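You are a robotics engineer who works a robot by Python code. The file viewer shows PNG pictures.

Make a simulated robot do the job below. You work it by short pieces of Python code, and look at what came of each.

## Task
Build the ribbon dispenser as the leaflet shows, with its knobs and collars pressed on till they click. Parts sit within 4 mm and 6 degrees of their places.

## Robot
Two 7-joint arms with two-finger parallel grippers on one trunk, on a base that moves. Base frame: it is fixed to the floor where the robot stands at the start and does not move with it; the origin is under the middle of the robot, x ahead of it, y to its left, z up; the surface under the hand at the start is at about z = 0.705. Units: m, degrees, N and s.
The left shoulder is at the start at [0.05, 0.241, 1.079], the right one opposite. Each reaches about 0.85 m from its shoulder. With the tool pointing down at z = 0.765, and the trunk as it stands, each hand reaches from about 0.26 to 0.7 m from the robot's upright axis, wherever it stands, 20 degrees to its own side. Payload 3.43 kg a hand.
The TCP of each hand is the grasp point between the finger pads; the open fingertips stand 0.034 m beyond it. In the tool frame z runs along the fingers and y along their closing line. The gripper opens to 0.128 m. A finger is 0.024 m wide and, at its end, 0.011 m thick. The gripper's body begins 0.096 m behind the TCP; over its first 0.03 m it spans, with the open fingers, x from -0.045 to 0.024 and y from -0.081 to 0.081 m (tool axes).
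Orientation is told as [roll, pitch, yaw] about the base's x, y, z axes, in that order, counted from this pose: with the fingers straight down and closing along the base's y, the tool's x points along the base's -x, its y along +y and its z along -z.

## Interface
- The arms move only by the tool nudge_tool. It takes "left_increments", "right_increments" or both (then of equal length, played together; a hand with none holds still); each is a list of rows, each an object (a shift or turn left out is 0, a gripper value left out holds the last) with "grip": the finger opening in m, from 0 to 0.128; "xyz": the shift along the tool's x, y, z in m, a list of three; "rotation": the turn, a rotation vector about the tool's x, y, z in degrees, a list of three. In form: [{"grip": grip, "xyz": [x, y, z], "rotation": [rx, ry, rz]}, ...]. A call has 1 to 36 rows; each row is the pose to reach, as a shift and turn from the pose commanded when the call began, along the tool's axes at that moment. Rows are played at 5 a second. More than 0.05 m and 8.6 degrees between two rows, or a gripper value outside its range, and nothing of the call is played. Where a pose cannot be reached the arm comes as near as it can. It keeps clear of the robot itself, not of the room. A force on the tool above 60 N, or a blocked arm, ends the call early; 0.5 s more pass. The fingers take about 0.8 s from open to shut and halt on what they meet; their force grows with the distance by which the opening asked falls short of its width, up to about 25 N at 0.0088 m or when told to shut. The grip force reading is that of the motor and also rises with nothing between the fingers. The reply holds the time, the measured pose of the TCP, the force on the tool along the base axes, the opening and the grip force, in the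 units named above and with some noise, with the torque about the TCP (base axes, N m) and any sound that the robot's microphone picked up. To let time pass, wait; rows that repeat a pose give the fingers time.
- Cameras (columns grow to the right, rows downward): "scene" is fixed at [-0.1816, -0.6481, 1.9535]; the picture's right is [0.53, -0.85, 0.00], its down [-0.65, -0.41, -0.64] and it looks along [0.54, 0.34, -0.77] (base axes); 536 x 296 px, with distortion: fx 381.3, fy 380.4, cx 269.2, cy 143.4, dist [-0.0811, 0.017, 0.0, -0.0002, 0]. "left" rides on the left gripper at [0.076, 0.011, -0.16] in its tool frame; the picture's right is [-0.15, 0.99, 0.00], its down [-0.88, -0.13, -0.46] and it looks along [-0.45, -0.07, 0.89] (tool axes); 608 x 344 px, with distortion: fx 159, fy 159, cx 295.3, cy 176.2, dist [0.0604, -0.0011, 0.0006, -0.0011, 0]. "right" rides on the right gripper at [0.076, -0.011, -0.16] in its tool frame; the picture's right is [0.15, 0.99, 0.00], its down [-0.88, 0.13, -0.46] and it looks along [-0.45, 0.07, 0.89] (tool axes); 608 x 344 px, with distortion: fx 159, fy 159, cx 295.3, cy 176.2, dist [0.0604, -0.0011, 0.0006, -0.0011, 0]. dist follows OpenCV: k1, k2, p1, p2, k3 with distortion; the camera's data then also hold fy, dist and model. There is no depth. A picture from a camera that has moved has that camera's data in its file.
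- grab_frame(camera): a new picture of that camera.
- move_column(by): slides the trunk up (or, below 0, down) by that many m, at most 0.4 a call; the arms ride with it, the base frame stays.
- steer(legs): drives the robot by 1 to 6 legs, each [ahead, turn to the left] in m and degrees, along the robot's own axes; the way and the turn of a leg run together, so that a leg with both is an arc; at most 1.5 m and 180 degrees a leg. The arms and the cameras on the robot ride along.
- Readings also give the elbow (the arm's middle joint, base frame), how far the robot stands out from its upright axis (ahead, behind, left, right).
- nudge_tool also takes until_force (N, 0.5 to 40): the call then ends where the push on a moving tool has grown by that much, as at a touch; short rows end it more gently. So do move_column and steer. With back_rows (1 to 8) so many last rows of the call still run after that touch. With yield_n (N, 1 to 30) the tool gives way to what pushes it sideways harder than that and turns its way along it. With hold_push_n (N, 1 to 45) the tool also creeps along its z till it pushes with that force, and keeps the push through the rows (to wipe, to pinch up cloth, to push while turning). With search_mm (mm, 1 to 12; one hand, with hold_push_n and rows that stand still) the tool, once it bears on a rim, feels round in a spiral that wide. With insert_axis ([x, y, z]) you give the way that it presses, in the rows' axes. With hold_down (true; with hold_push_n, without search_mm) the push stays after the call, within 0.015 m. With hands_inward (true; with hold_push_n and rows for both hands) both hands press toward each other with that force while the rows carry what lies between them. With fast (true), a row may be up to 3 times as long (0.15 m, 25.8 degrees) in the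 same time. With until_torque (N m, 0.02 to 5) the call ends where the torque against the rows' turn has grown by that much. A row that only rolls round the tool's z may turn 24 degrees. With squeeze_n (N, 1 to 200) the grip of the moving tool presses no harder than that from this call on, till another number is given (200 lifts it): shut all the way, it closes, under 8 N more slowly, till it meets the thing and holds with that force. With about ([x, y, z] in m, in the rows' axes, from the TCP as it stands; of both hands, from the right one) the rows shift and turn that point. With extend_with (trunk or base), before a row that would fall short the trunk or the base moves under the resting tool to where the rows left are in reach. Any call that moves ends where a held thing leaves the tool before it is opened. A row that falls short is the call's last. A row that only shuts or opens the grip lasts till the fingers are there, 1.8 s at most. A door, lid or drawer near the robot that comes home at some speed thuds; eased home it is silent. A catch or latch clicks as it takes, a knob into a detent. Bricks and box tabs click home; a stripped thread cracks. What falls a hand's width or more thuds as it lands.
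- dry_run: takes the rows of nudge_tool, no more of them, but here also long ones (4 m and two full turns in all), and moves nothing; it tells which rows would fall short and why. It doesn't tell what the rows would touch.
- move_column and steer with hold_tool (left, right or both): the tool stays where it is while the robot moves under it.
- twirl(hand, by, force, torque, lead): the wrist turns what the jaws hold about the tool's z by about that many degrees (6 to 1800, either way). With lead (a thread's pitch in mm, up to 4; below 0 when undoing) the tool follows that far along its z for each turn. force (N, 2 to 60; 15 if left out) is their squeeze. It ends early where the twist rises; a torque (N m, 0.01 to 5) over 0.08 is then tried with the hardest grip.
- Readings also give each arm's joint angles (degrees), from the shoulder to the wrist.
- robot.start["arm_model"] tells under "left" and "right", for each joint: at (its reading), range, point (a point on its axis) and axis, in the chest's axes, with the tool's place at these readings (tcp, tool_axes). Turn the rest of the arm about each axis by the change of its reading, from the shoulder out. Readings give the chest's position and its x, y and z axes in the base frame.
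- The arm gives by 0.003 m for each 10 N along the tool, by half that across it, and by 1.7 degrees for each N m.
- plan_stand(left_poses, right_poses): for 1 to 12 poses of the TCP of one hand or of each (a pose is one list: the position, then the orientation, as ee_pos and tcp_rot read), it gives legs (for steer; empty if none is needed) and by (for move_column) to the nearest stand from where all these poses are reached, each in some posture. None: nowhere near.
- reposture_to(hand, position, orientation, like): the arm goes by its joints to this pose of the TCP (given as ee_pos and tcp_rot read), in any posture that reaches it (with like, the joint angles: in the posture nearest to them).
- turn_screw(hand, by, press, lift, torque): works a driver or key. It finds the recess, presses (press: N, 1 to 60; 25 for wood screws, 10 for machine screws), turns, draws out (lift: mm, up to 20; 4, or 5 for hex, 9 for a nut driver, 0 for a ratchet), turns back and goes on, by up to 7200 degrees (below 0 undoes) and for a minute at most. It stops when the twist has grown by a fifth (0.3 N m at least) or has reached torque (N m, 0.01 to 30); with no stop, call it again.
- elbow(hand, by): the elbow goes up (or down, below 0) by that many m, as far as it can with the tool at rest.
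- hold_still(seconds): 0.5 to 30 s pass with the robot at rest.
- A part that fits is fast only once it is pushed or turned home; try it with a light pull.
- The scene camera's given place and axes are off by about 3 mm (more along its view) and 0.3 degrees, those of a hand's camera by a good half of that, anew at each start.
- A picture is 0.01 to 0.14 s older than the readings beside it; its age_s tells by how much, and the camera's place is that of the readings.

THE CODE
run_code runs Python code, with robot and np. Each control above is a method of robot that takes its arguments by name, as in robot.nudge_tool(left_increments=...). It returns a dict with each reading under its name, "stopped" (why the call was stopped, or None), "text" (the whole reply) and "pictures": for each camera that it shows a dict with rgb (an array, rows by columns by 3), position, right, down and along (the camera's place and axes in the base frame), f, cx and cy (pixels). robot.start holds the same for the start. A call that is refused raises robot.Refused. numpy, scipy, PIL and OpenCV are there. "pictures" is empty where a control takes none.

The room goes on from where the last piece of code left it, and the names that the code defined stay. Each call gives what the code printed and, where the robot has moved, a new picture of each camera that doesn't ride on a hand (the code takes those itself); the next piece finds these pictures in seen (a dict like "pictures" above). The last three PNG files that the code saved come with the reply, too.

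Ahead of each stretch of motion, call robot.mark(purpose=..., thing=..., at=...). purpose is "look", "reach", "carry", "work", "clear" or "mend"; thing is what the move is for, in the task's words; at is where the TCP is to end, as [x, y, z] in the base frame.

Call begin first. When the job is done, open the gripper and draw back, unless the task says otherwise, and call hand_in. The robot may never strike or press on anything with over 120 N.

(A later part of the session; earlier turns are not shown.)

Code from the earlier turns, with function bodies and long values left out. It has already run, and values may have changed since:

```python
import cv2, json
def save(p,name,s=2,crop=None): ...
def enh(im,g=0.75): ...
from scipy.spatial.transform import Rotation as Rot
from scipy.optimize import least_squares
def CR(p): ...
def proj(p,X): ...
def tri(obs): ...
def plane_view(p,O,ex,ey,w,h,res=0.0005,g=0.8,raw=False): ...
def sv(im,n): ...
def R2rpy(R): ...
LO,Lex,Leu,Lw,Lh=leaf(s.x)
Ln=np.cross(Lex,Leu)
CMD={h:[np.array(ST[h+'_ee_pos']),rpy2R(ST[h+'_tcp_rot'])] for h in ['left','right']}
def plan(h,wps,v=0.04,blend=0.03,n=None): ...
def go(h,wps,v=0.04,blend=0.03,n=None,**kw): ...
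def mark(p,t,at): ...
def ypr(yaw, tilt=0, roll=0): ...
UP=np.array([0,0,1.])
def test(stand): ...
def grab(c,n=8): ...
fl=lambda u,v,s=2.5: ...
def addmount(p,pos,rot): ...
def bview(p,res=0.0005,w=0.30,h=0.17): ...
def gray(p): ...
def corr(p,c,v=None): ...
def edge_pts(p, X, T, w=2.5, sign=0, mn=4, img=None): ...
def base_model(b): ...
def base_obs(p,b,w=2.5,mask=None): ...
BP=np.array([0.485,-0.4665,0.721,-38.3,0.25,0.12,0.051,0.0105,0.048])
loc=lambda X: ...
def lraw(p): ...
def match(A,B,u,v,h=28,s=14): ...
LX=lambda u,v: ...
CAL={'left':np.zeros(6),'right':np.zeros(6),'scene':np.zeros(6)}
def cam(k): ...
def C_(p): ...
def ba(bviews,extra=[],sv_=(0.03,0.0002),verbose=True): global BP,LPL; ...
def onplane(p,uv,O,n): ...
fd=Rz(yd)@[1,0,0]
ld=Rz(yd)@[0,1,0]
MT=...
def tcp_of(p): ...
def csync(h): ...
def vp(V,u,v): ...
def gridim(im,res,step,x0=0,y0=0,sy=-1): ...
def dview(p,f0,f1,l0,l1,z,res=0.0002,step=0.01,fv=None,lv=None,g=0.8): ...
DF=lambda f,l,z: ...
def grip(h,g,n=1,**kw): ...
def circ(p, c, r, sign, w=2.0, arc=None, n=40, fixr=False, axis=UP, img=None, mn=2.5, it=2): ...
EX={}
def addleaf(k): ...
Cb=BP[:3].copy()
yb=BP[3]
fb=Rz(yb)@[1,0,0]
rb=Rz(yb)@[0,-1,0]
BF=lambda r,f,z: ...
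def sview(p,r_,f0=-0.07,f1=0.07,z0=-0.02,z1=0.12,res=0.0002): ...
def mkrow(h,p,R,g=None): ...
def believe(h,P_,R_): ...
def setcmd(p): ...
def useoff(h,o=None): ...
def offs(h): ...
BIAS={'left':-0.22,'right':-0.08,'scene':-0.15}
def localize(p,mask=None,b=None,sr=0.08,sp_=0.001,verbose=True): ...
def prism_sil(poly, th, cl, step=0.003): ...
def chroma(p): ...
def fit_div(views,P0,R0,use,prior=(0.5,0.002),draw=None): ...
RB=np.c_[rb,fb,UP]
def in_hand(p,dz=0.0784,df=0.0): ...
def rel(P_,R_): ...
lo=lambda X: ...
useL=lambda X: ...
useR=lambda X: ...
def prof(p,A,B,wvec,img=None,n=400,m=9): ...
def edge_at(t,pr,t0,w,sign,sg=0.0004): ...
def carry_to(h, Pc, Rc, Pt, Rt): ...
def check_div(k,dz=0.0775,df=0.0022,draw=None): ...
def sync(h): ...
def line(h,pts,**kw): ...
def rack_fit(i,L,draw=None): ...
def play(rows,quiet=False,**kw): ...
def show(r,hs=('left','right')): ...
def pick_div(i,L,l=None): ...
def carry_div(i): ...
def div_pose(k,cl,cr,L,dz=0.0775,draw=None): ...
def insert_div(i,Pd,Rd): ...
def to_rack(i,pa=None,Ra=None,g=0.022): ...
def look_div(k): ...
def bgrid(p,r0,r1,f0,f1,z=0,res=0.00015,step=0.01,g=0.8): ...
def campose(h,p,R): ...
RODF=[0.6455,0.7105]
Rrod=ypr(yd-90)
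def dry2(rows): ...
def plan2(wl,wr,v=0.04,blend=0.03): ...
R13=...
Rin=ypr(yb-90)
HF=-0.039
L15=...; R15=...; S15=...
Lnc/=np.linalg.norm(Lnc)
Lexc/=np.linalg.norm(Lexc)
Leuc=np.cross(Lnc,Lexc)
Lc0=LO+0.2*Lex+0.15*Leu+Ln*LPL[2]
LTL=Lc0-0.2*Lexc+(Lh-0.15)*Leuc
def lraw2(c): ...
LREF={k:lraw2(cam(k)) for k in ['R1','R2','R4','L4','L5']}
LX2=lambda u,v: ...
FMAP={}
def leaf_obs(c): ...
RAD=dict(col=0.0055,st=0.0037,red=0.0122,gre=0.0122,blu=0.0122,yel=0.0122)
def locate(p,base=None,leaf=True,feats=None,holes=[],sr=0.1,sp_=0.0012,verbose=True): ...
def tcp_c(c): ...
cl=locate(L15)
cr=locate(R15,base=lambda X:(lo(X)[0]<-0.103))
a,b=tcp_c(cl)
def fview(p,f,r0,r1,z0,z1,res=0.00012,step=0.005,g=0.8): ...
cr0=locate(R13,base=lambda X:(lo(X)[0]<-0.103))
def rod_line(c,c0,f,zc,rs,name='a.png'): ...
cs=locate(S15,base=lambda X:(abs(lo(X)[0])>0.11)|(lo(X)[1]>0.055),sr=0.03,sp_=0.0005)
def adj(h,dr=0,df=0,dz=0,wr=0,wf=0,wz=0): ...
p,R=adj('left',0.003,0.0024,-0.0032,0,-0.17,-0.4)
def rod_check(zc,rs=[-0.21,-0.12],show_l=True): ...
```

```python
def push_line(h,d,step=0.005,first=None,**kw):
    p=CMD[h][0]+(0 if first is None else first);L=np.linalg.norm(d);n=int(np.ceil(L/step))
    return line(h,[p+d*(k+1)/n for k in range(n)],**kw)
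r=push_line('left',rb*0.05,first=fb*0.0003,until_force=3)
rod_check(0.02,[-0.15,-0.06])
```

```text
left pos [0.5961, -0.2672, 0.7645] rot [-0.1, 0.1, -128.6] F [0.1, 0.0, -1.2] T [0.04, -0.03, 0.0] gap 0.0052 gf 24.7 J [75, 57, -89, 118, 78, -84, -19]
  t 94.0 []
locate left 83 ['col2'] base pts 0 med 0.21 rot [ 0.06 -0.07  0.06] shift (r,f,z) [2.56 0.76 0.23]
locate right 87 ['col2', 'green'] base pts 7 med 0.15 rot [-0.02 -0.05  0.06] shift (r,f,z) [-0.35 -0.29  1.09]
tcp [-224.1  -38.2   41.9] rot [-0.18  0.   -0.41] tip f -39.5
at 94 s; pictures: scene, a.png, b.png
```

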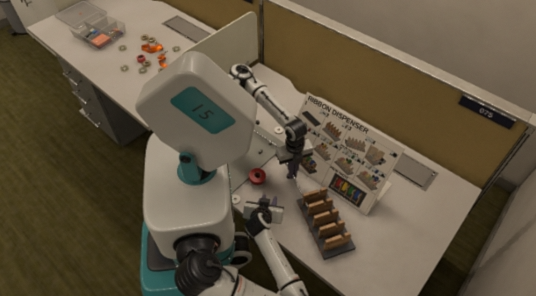

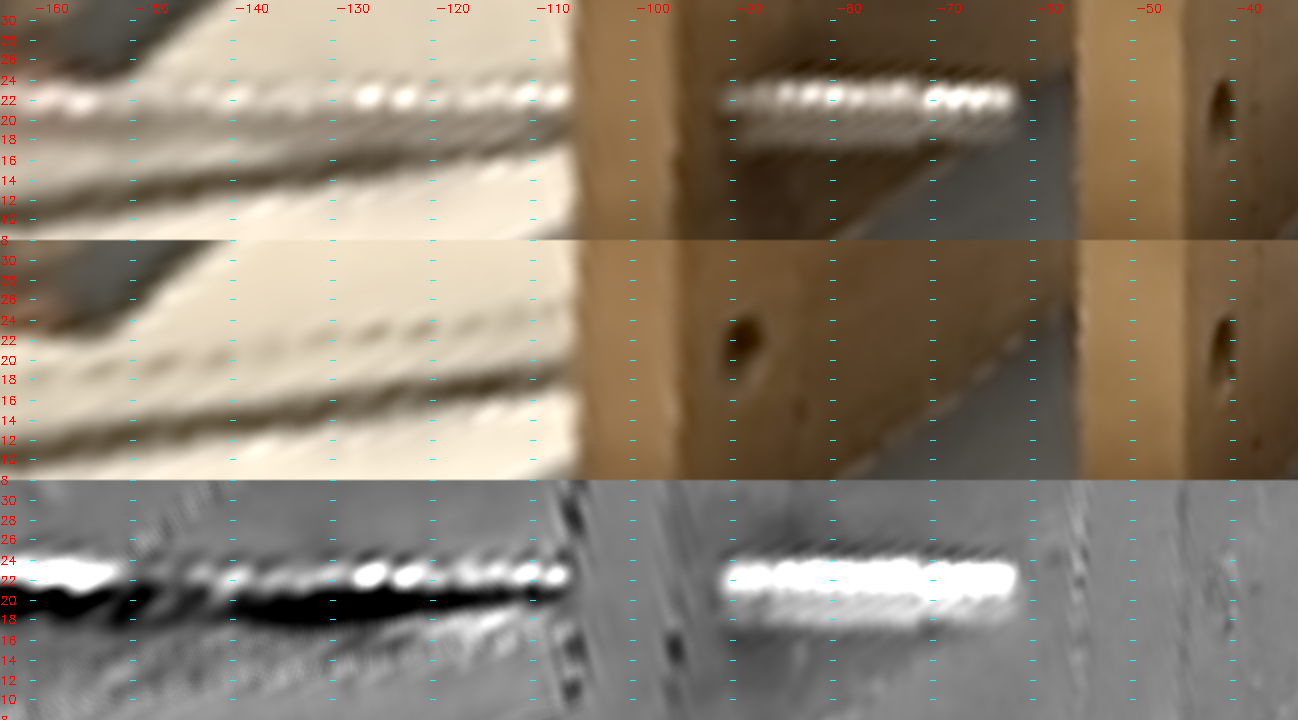

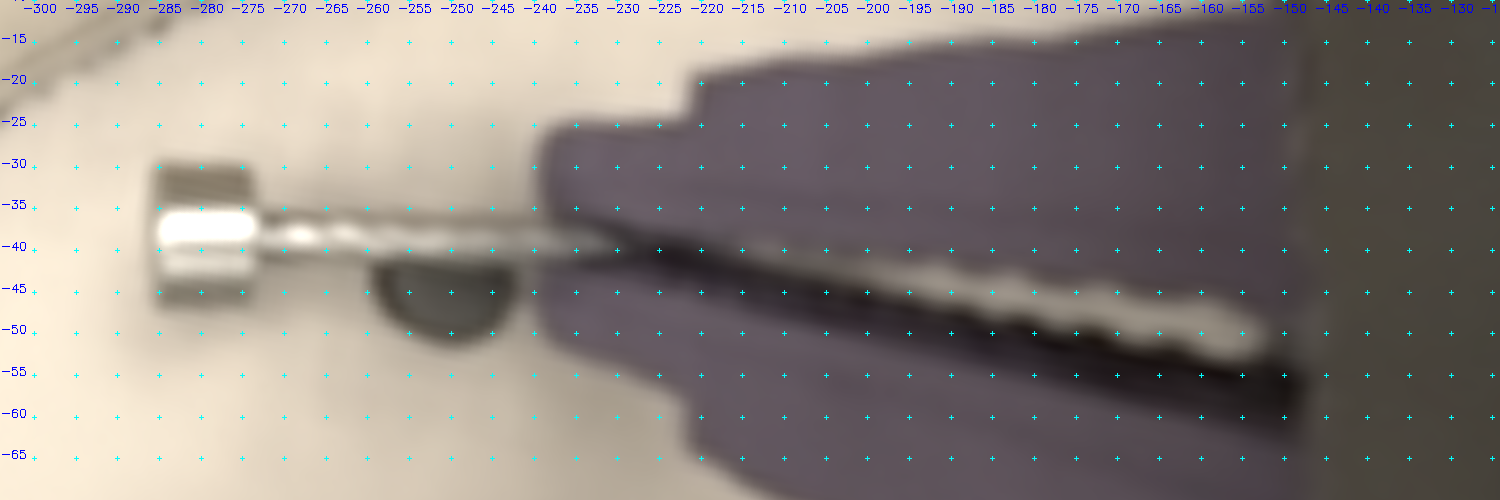

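```python
p,R=adj('left',0,-0.0005,-0.0005,0,0,0.3);n=20
r=play({'left':[(p+rb*0.1*(k+1)/n,R,None) for k in range(n)]},until_force=3.5)
rod_check(0.02,[-0.10,0.02])
save(enh(Rlast['fl'][::-1,::-1]),'r.png',2.5)
```

```text
left pos [0.5348, -0.3461, 0.7665] rot [-0.1, 0.0, -128.3] F [-0.9, 0.8, 0.2] T [-0.03, -0.02, 0.0] gap 0.0052 gf 24.7 J [76, 39, -90, 111, 77, -86, -8]
  t 98.5 []
locate left 71 ['col2'] base pts 1 med 0.39 rot [ 0.05 -0.21  0.09] shift (r,f,z) [ 1.79  0.43 -1.25]
locate right 72 ['col2', 'green'] base pts 6 med 0.16 rot [-0.02 -0.02  0.08] shift (r,f,z) [-0.19 -0.18  1.32]
tcp [-124.9  -37.5   41.2] rot [-0.23  0.05  0.02] tip f -37.5
at 99 s; pictures: scene, a.png, b.png, r.png
```

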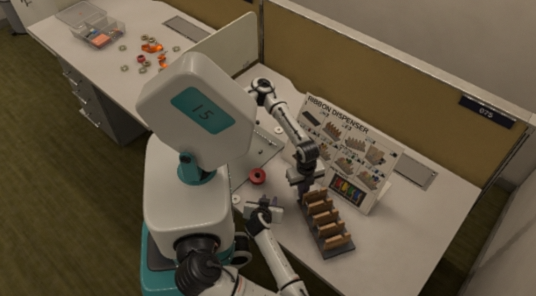

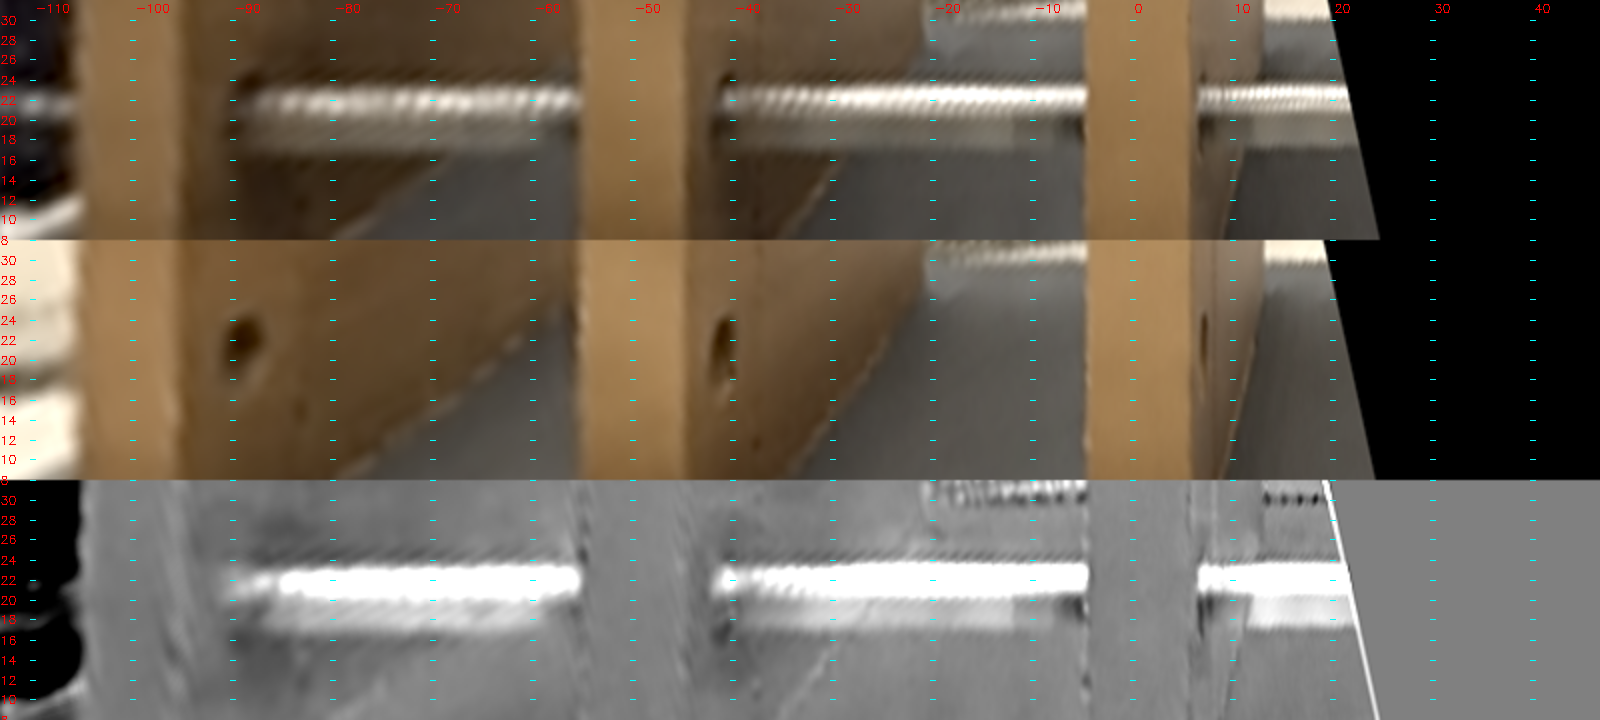

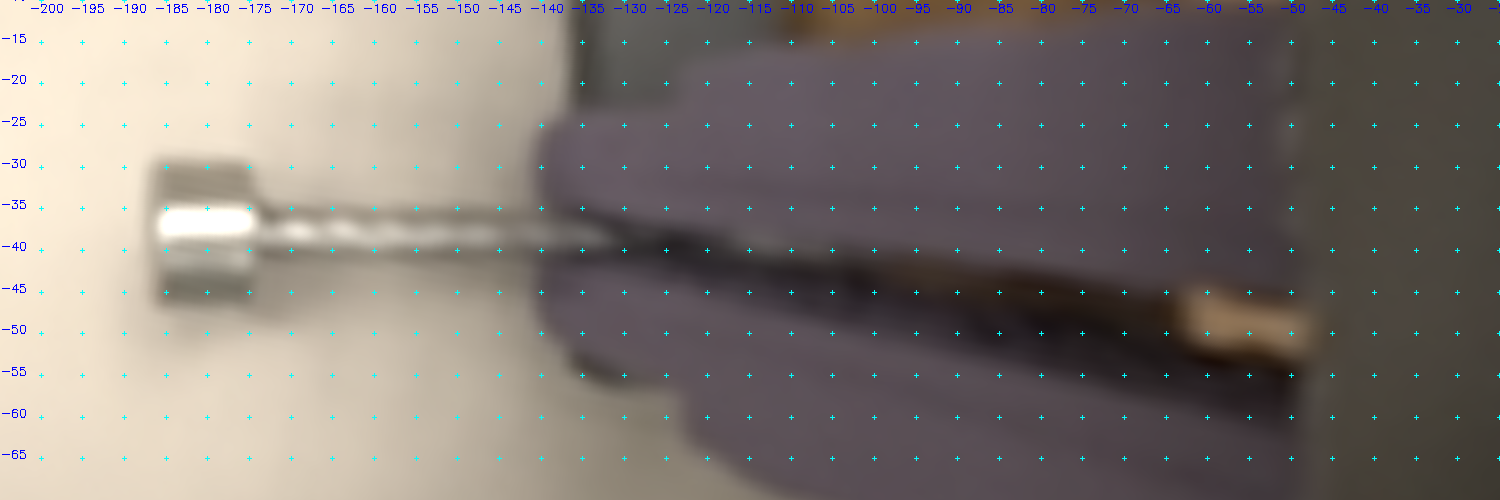

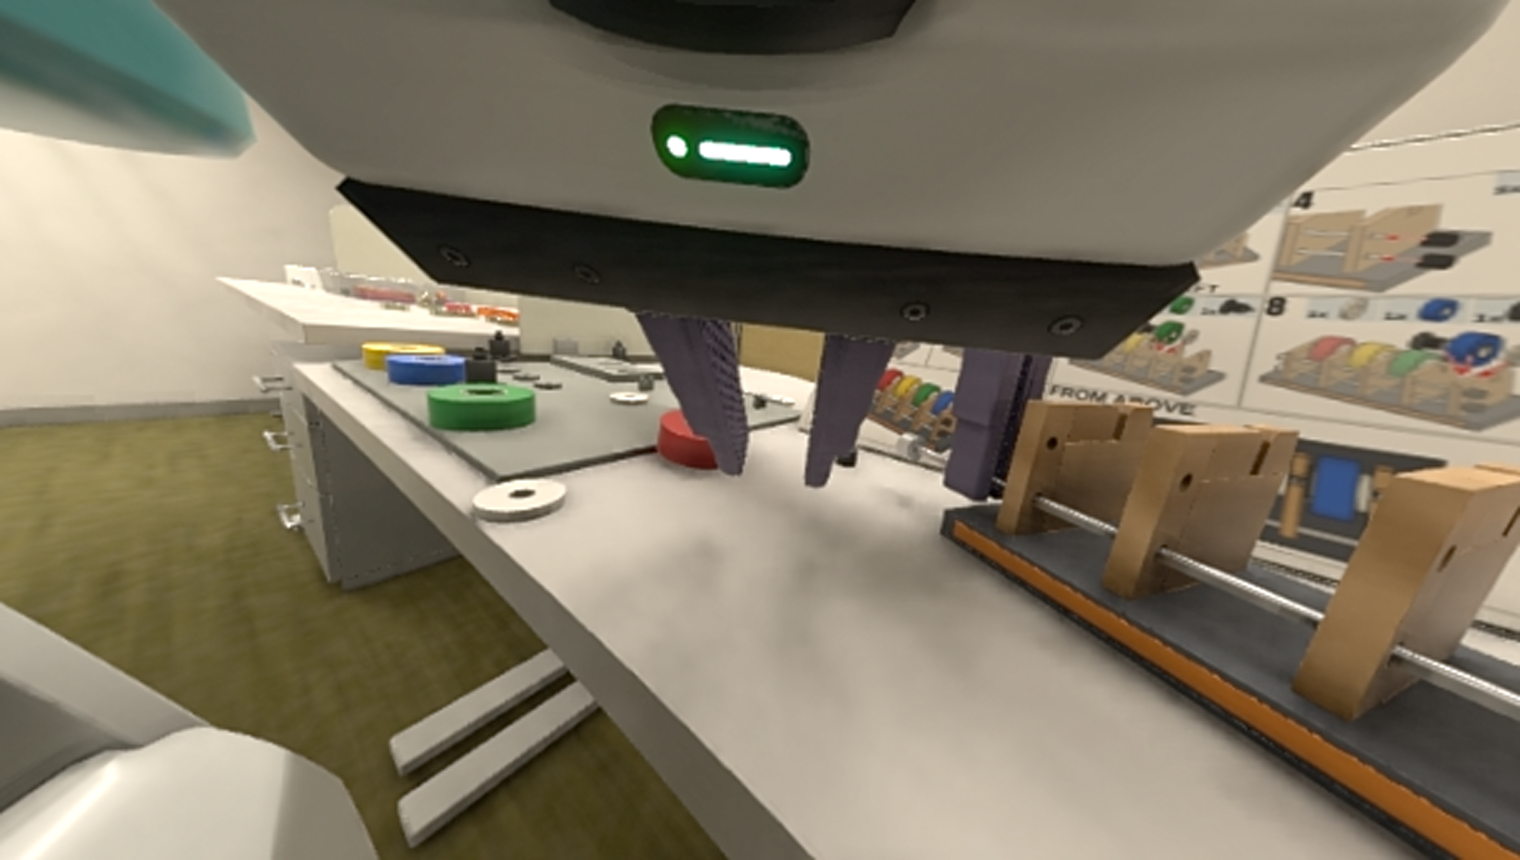

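```python
def push_home(name):
    p,R=CMD['left']
    mark('reach',name+' head',p-rb*0.082)
    r=grip('left',0.03)
    r=go('left',[(p-rb*0.082,R)],v=0.03,quiet=True)
    r=grip('left',0.003)
    mark('work',name,p)
    r=push_line('left',rb*0.086,until_force=3.5)
    return r
r=push_home('rod 1')
rod_check(0.02,[-0.10,0.02])
save(enh(Rlast['fl'][::-1,::-1]),'r.png',2.5)
S16=grab('scene',16);save(enh(S16['fl'][170:270,280:380]),'a.png',9)
```

```text
left pos [0.5349, -0.346, 0.7665] rot [-0.1, 0.0, -128.3] F [0.0, 0.4, 1.0] T [0.02, -0.02, 0.01] gap 0.0302 gf 0.1 J [76, 39, -90, 111, 77, -86, -8]
  t 99.3 []
left pos [0.5842, -0.28, 0.7641] rot [-0.1, -0.1, -128.3] F [-0.3, 0.2, 0.0] T [0.01, 0.04, 0.01] gap 0.0019 gf 0.0 J [75, 54, -89, 118, 77, -84, -16]
  t 101.3 []
left pos [0.5336, -0.3476, 0.7647] rot [-0.1, 0.0, -128.3] F [0.8, 0.8, 0.2] T [0.02, -0.01, 0.02] gap 0.0019 gf 0.0 J [76, 39, -89, 111, 77, -86, -7]
  t 105.7 ["stopped in row 18 (left hand): the force on the tool changed by as much as was asked; the commanded pose now lies on the row's line, as far along as the tool got"]
locate left 71 ['col2'] base pts 2 med 0.35 rot [ 0.04 -0.04  0.11] shift (r,f,z) [ 0.59 -0.04  0.56]
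locate right 79 ['col2', 'green'] base pts 6 med 0.16 rot [-0.02 -0.05  0.08] shift (r,f,z) [-0.5  -0.2   1.31]
tcp [-123.1  -38.    41.2] rot [-0.22 -0.04  0.05] tip f -38.0
at 106 s; pictures: scene, b.png, r.png, a.png
```

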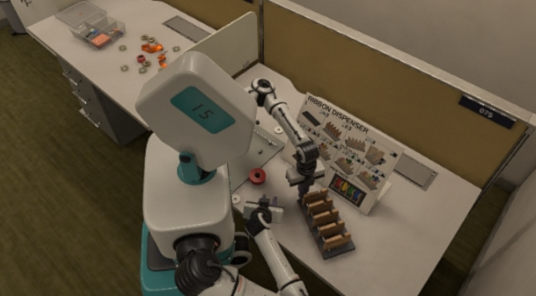

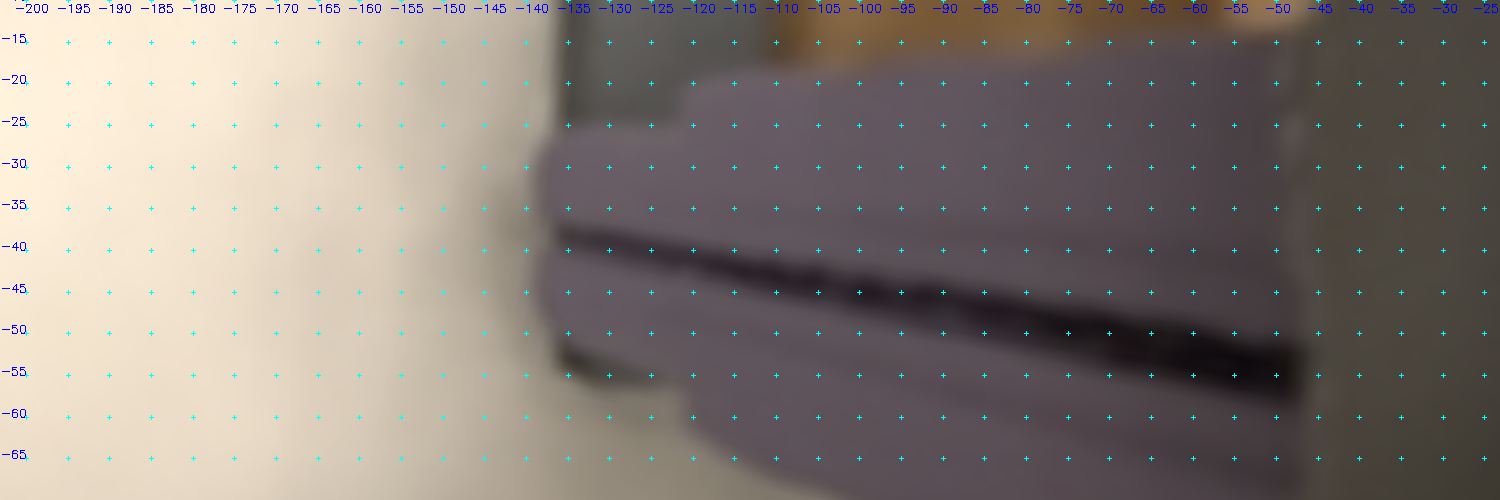

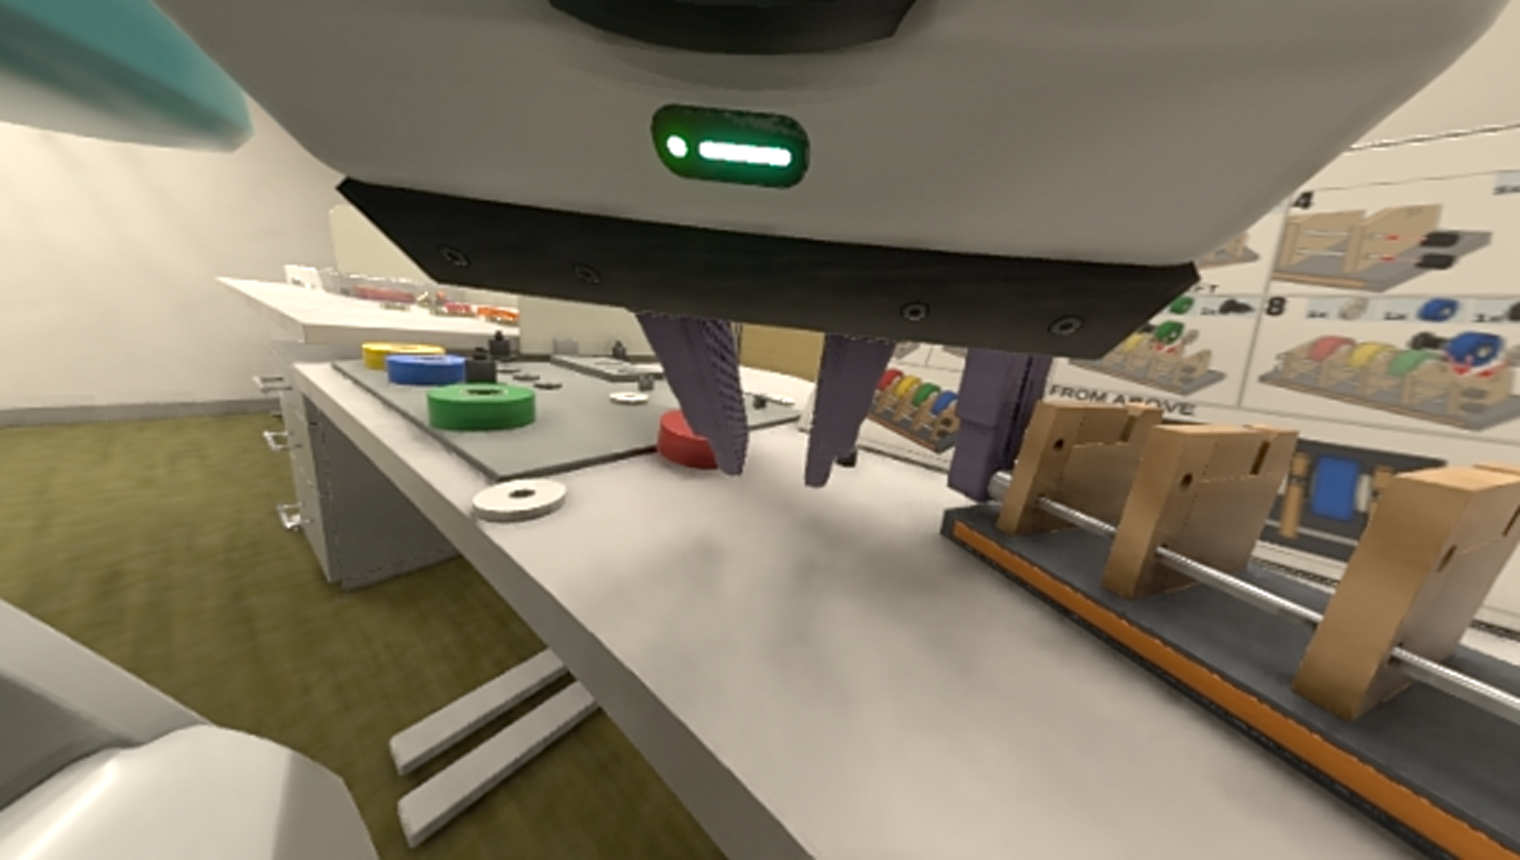

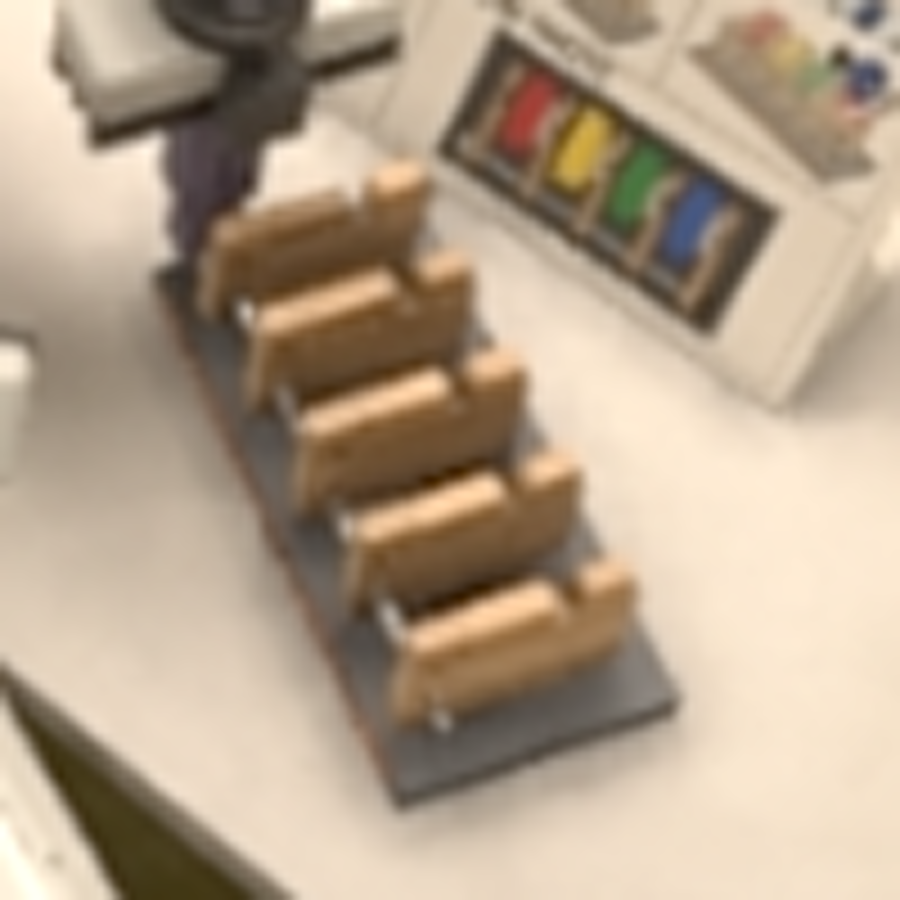

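```python
useoff('left');p,R=CMD['left']
pa=DF(RODF[1]+0.002,0.136,0.782)
wp=[(p-rb*0.025+UP*0.004,R),(p-rb*0.10+UP*0.05,R,0.022),([0.655,-0.08,0.825],ypr(-108)),(pa+UP*0.02,Rrod),(pa,Rrod)]
rows={'left':plan('left',wp,0.04,0.02)}
if dry2(rows):
    mark('reach','rod 2',pa);r=play(rows)
    L17=grab('left',12);R17=grab('right',16)
    a,b=tcp_of(L17);print(a@fd,a@ld,a[2],R2rpy(b))
    sv(dview(C_(L17),0.68,0.78,0.03,0.22,0.729,0.00015),'a.png')
    cr0=locate(R17,base=lambda X:(lo(X)[0]<-0.103))
    sv(fview(cr0,-0.05,-0.14,0.03,-0.005,0.08),'b.png')
    save(enh(L17['fl'][::-1,::-1]),'l.png',2.5)
```

```text
every row is in reach
left pos [0.7223, 0.0199, 0.7835] rot [-0.3, 0.0, -99.4] F [0.8, -0.6, 0.7] T [-0.01, 0.01, 0.0] gap 0.0219 gf 0.0 J [75, 109, -92, 116, 87, -73, -44]
  t 108.7 []
0.7083823024606204 0.13734626278829104 0.7829421242624656 [ -0.22     0.0018 -99.3453]
locate right 97 ['col2', 'green'] base pts 7 med 0.14 rot [-0.02 -0.03  0.07] shift (r,f,z) [-0.26 -0.2   1.25]
at 109 s; pictures: scene, a.png, b.png, l.png
```

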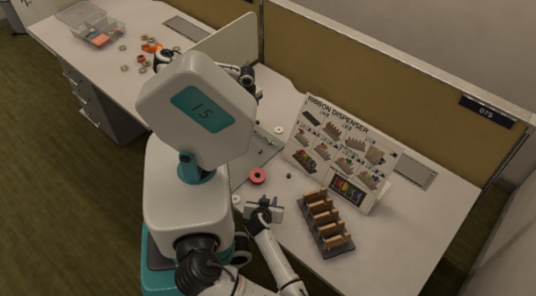

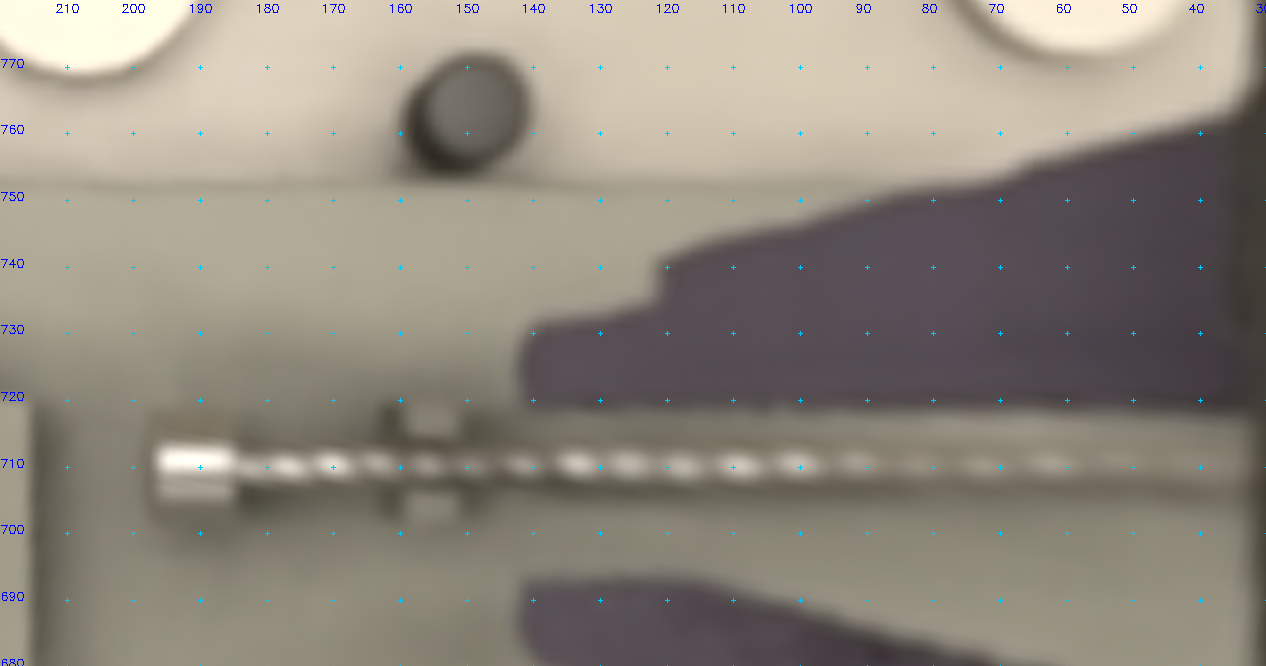

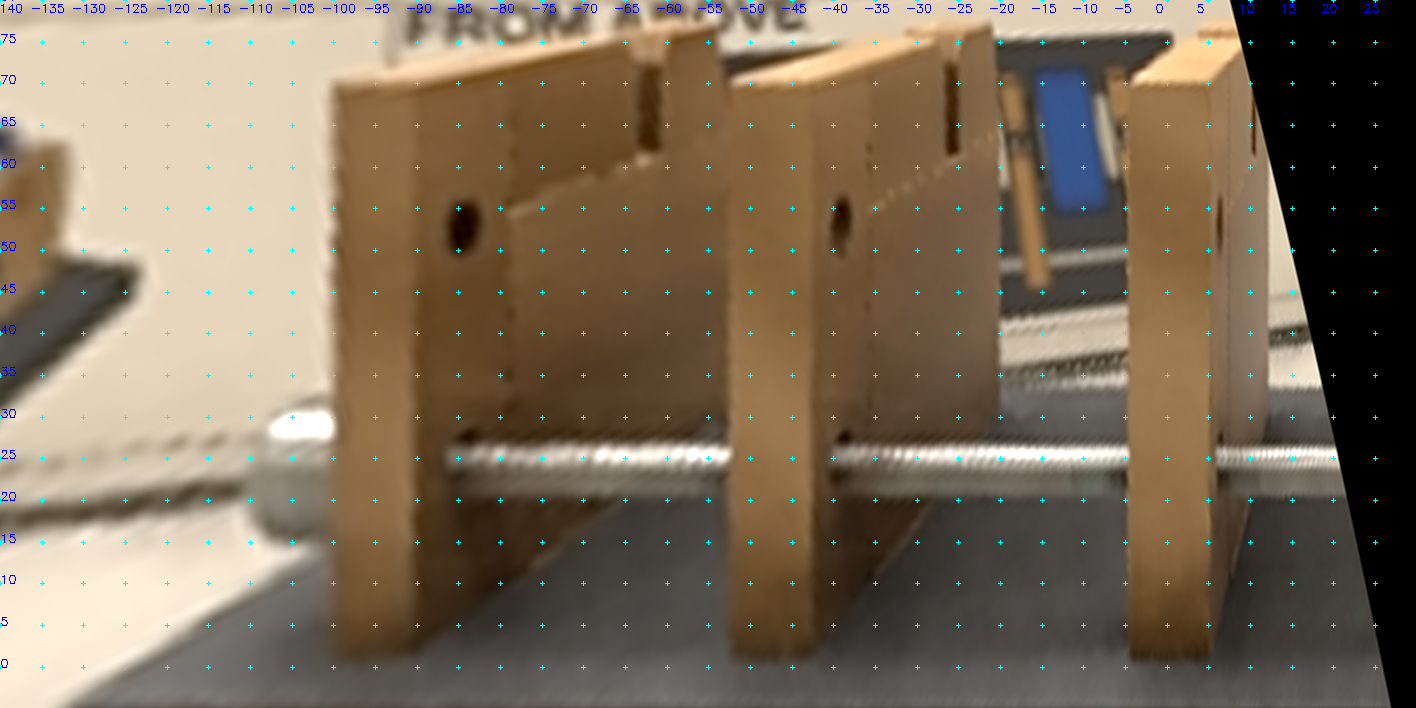

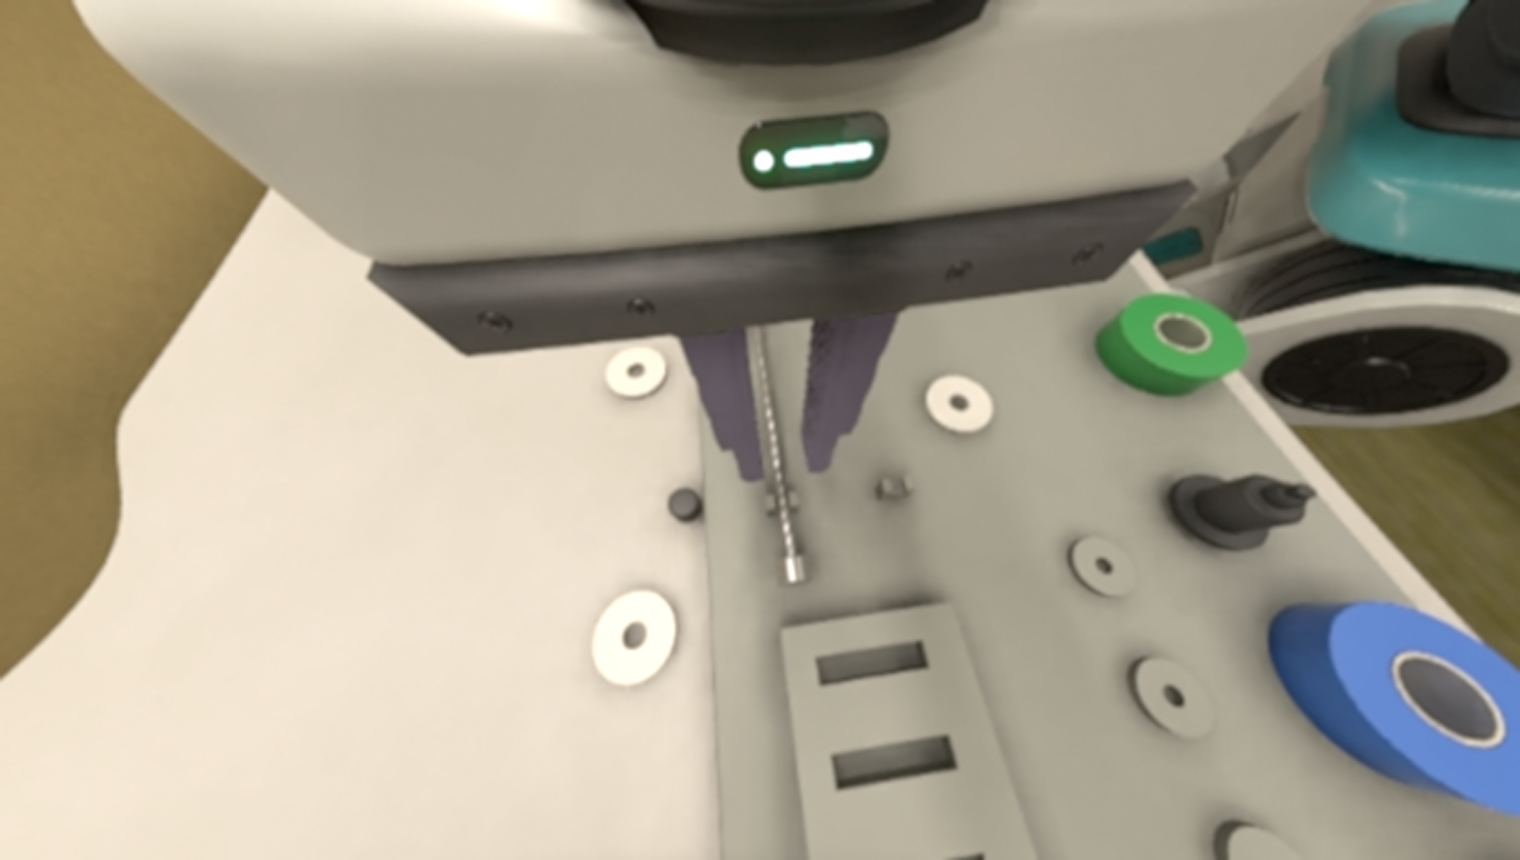

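```python
setcmd(L17);pg=DF(0.7102,0.1355,0.751)
mark('reach','rod 2',pg)
r=go('left',[(pg,Rrod)],v=0.018,quiet=True);r=grip('left',0.0)
assert 0.002<r['left_finger_gap']<0.007
ph=BF(-0.101-0.1635-0.012,HF+0.002,0.050+0.0215)
useoff('left');p,R=CMD['left']
wp=[(p+UP*0.03,R),(DF(0.685,0.13,0.81),ypr(-102)),([0.64,-0.08,0.815],ypr(-114)),(ph-rb*0.015+UP*0.008,ypr(yb-90.3)),(ph,ypr(yb-90.3))]
rows={'left':plan('left',wp,0.03,0.015)}
if dry2(rows):
    mark('carry','rod 2',ph)
    r=play(rows)
    rod_check(0.05)
```

```text
left pos [0.7234, 0.0182, 0.7523] rot [0.4, 0.1, -99.3] F [-0.2, 0.2, 0.0] T [-0.03, -0.06, 0.01] gap 0.005 gf 24.9 J [72, 107, -96, 114, 85, -67, -42]
  t 110.3 []
every row is in reach
left pos [0.6276, -0.2278, 0.798] rot [-0.2, 0.2, -128.6] F [-0.5, -0.8, -0.6] T [0.0, 0.0, 0.01] gap 0.0049 gf 24.8 J [77, 67, -86, 121, 82, -86, -26]
  t 113.3 []
locate left 103 ['col1', 'col2'] base pts 0 med 0.2 rot [ 0.03 -0.1   0.03] shift (r,f,z) [0.83 0.29 0.07]
locate right 80 ['col2', 'green'] base pts 7 med 0.15 rot [-0.02 -0.02  0.07] shift (r,f,z) [-0.2   0.01  1.27]
tcp [-275.1  -39.7   74.3] rot [-0.21  0.19 -0.21] tip f -40.4
at 113 s; pictures: scene, a.png, b.png
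```

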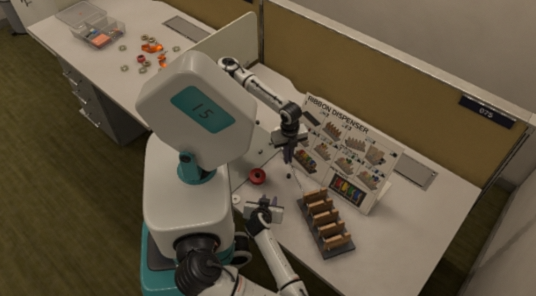

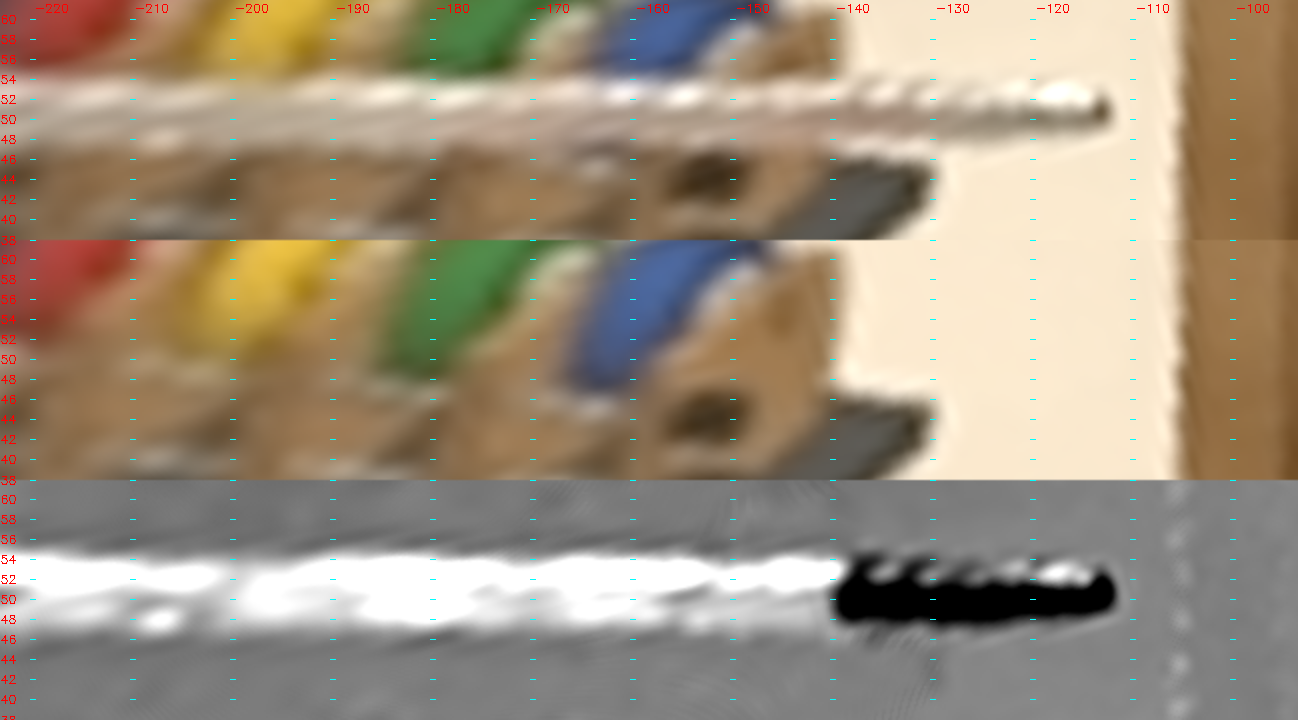

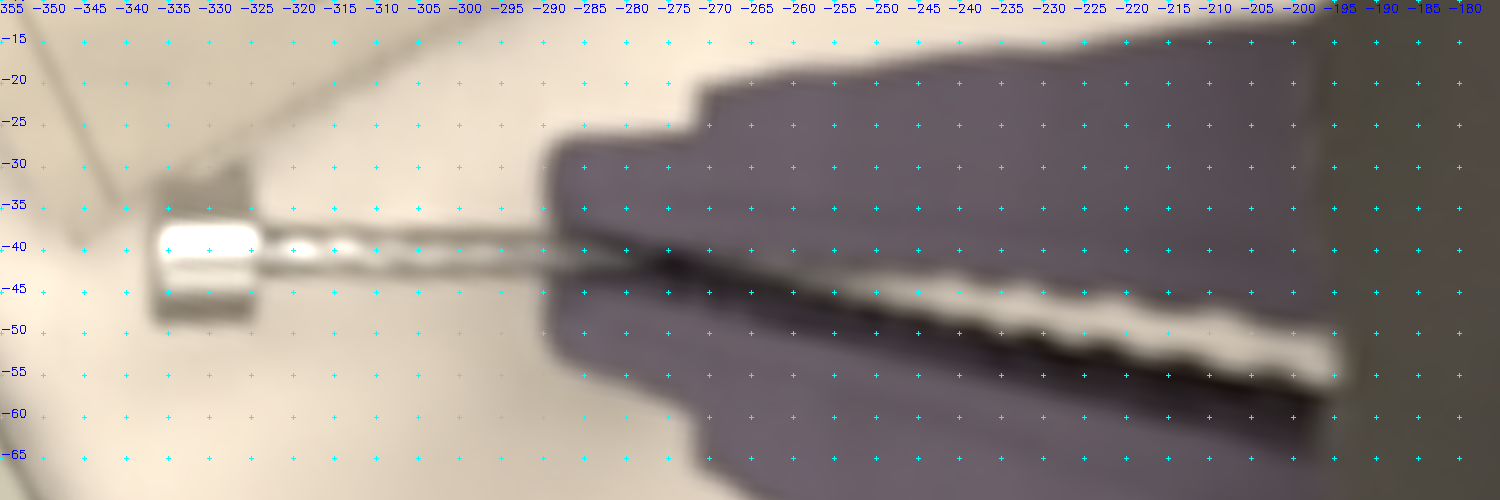

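```python
p,R=adj('left',0,0.0011,-0.0008,0,0.1,0.2);n=10
mark('work','rod 2',p+rb*0.15)
r=play({'left':[(p+rb*0.05*(k+1)/n,R,None) for k in range(n)]},until_force=3)
rod_check(0.05,[-0.15,-0.06])
```

```text
left pos [0.611, -0.2484, 0.7949] rot [-0.1, 0.1, -128.6] F [-0.2, 1.4, -0.5] T [0.01, -0.04, 0.0] gap 0.0049 gf 24.7 J [76, 62, -85, 120, 81, -87, -22]
  t 115.3 ["stopped in row 8 (left hand): the force on the tool changed by as much as was asked; the commanded pose now lies on the row's line, as far along as the tool got"]
locate left 110 ['col2'] base pts 0 med 0.18 rot [ 0.02 -0.21  0.08] shift (r,f,z) [1.46 0.39 1.2 ]
locate right 80 ['col2', 'green'] base pts 9 med 0.16 rot [-0.01 -0.04  0.07] shift (r,f,z) [-0.37 -0.13  1.35]
tcp [-247.8  -38.    71.9] rot [-0.24  0.07 -0.25] tip f -38.8
at 115 s; pictures: scene, a.png, b.png
```

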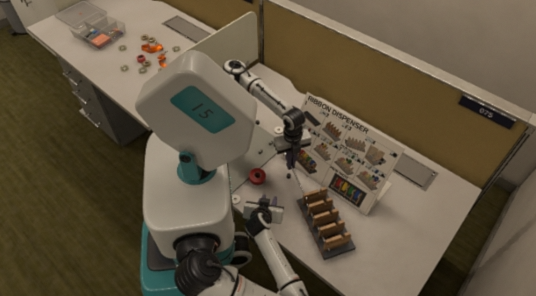

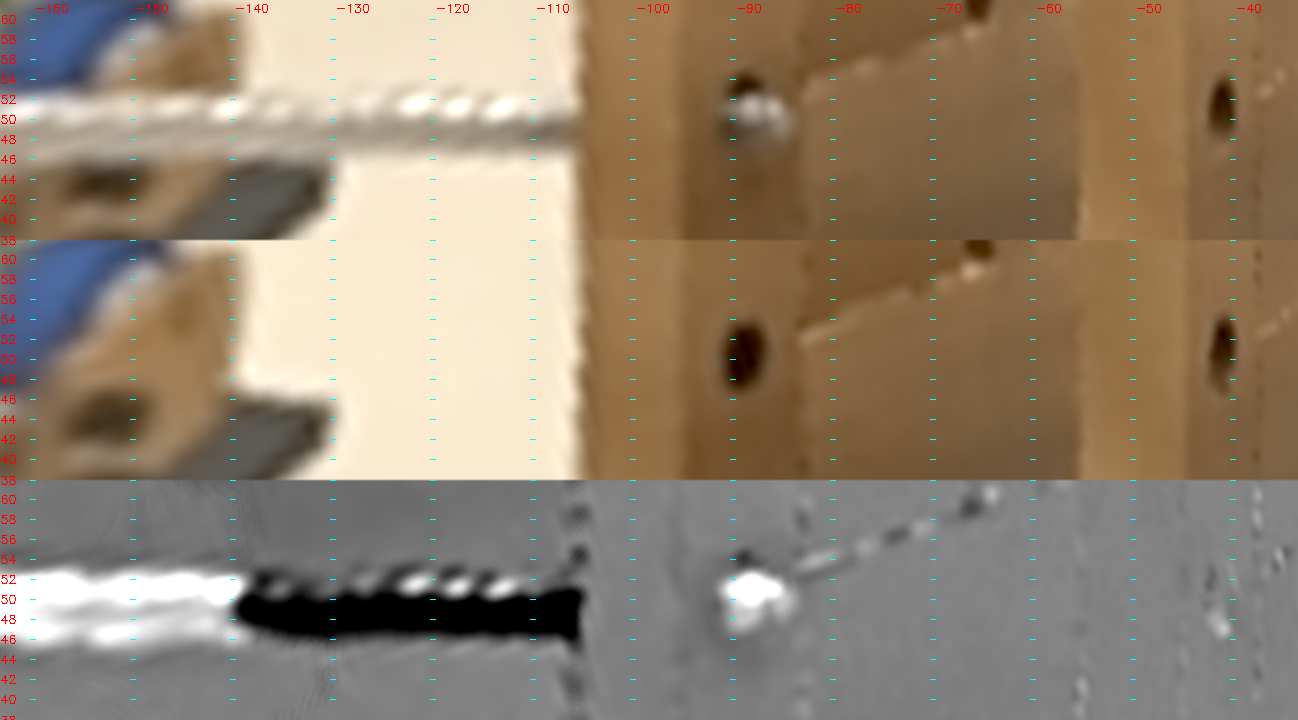

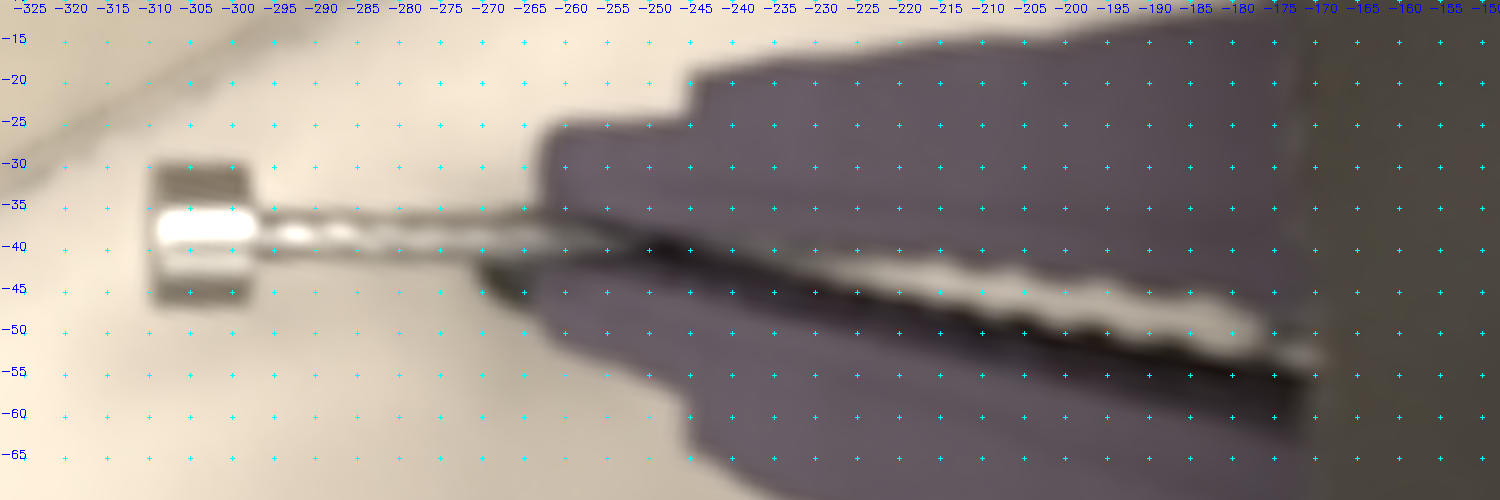

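```python
p,R=adj('left',0,-0.0003,0.0015,0,0.3,0.15);n=25
r=play({'left':[(p+rb*0.123*(k+1)/n,R,None) for k in range(n)]},until_force=4)
rod_check(0.05,[-0.10,0.01])
```

```text
left pos [0.5346, -0.3466, 0.7965] rot [0.0, 0.7, -128.1] F [-0.6, 1.2, -0.6] T [0.06, 0.0, -0.04] gap 0.0049 gf 24.9 J [78, 39, -86, 112, 80, -91, -7]
  t 120.8 []
locate left 88 ['col2'] base pts 2 med 0.25 rot [-0.02 -0.09  0.09] shift (r,f,z) [-0.15 -0.06  0.75]
locate right 67 ['col2', 'green'] base pts 6 med 0.18 rot [-0.03 -0.07  0.07] shift (r,f,z) [-0.58 -0.18  1.2 ]
tcp [-125.2  -37.6   72.7] rot [-0.15  0.65  0.19] tip f -37.1
at 121 s; pictures: scene, a.png, b.png
```

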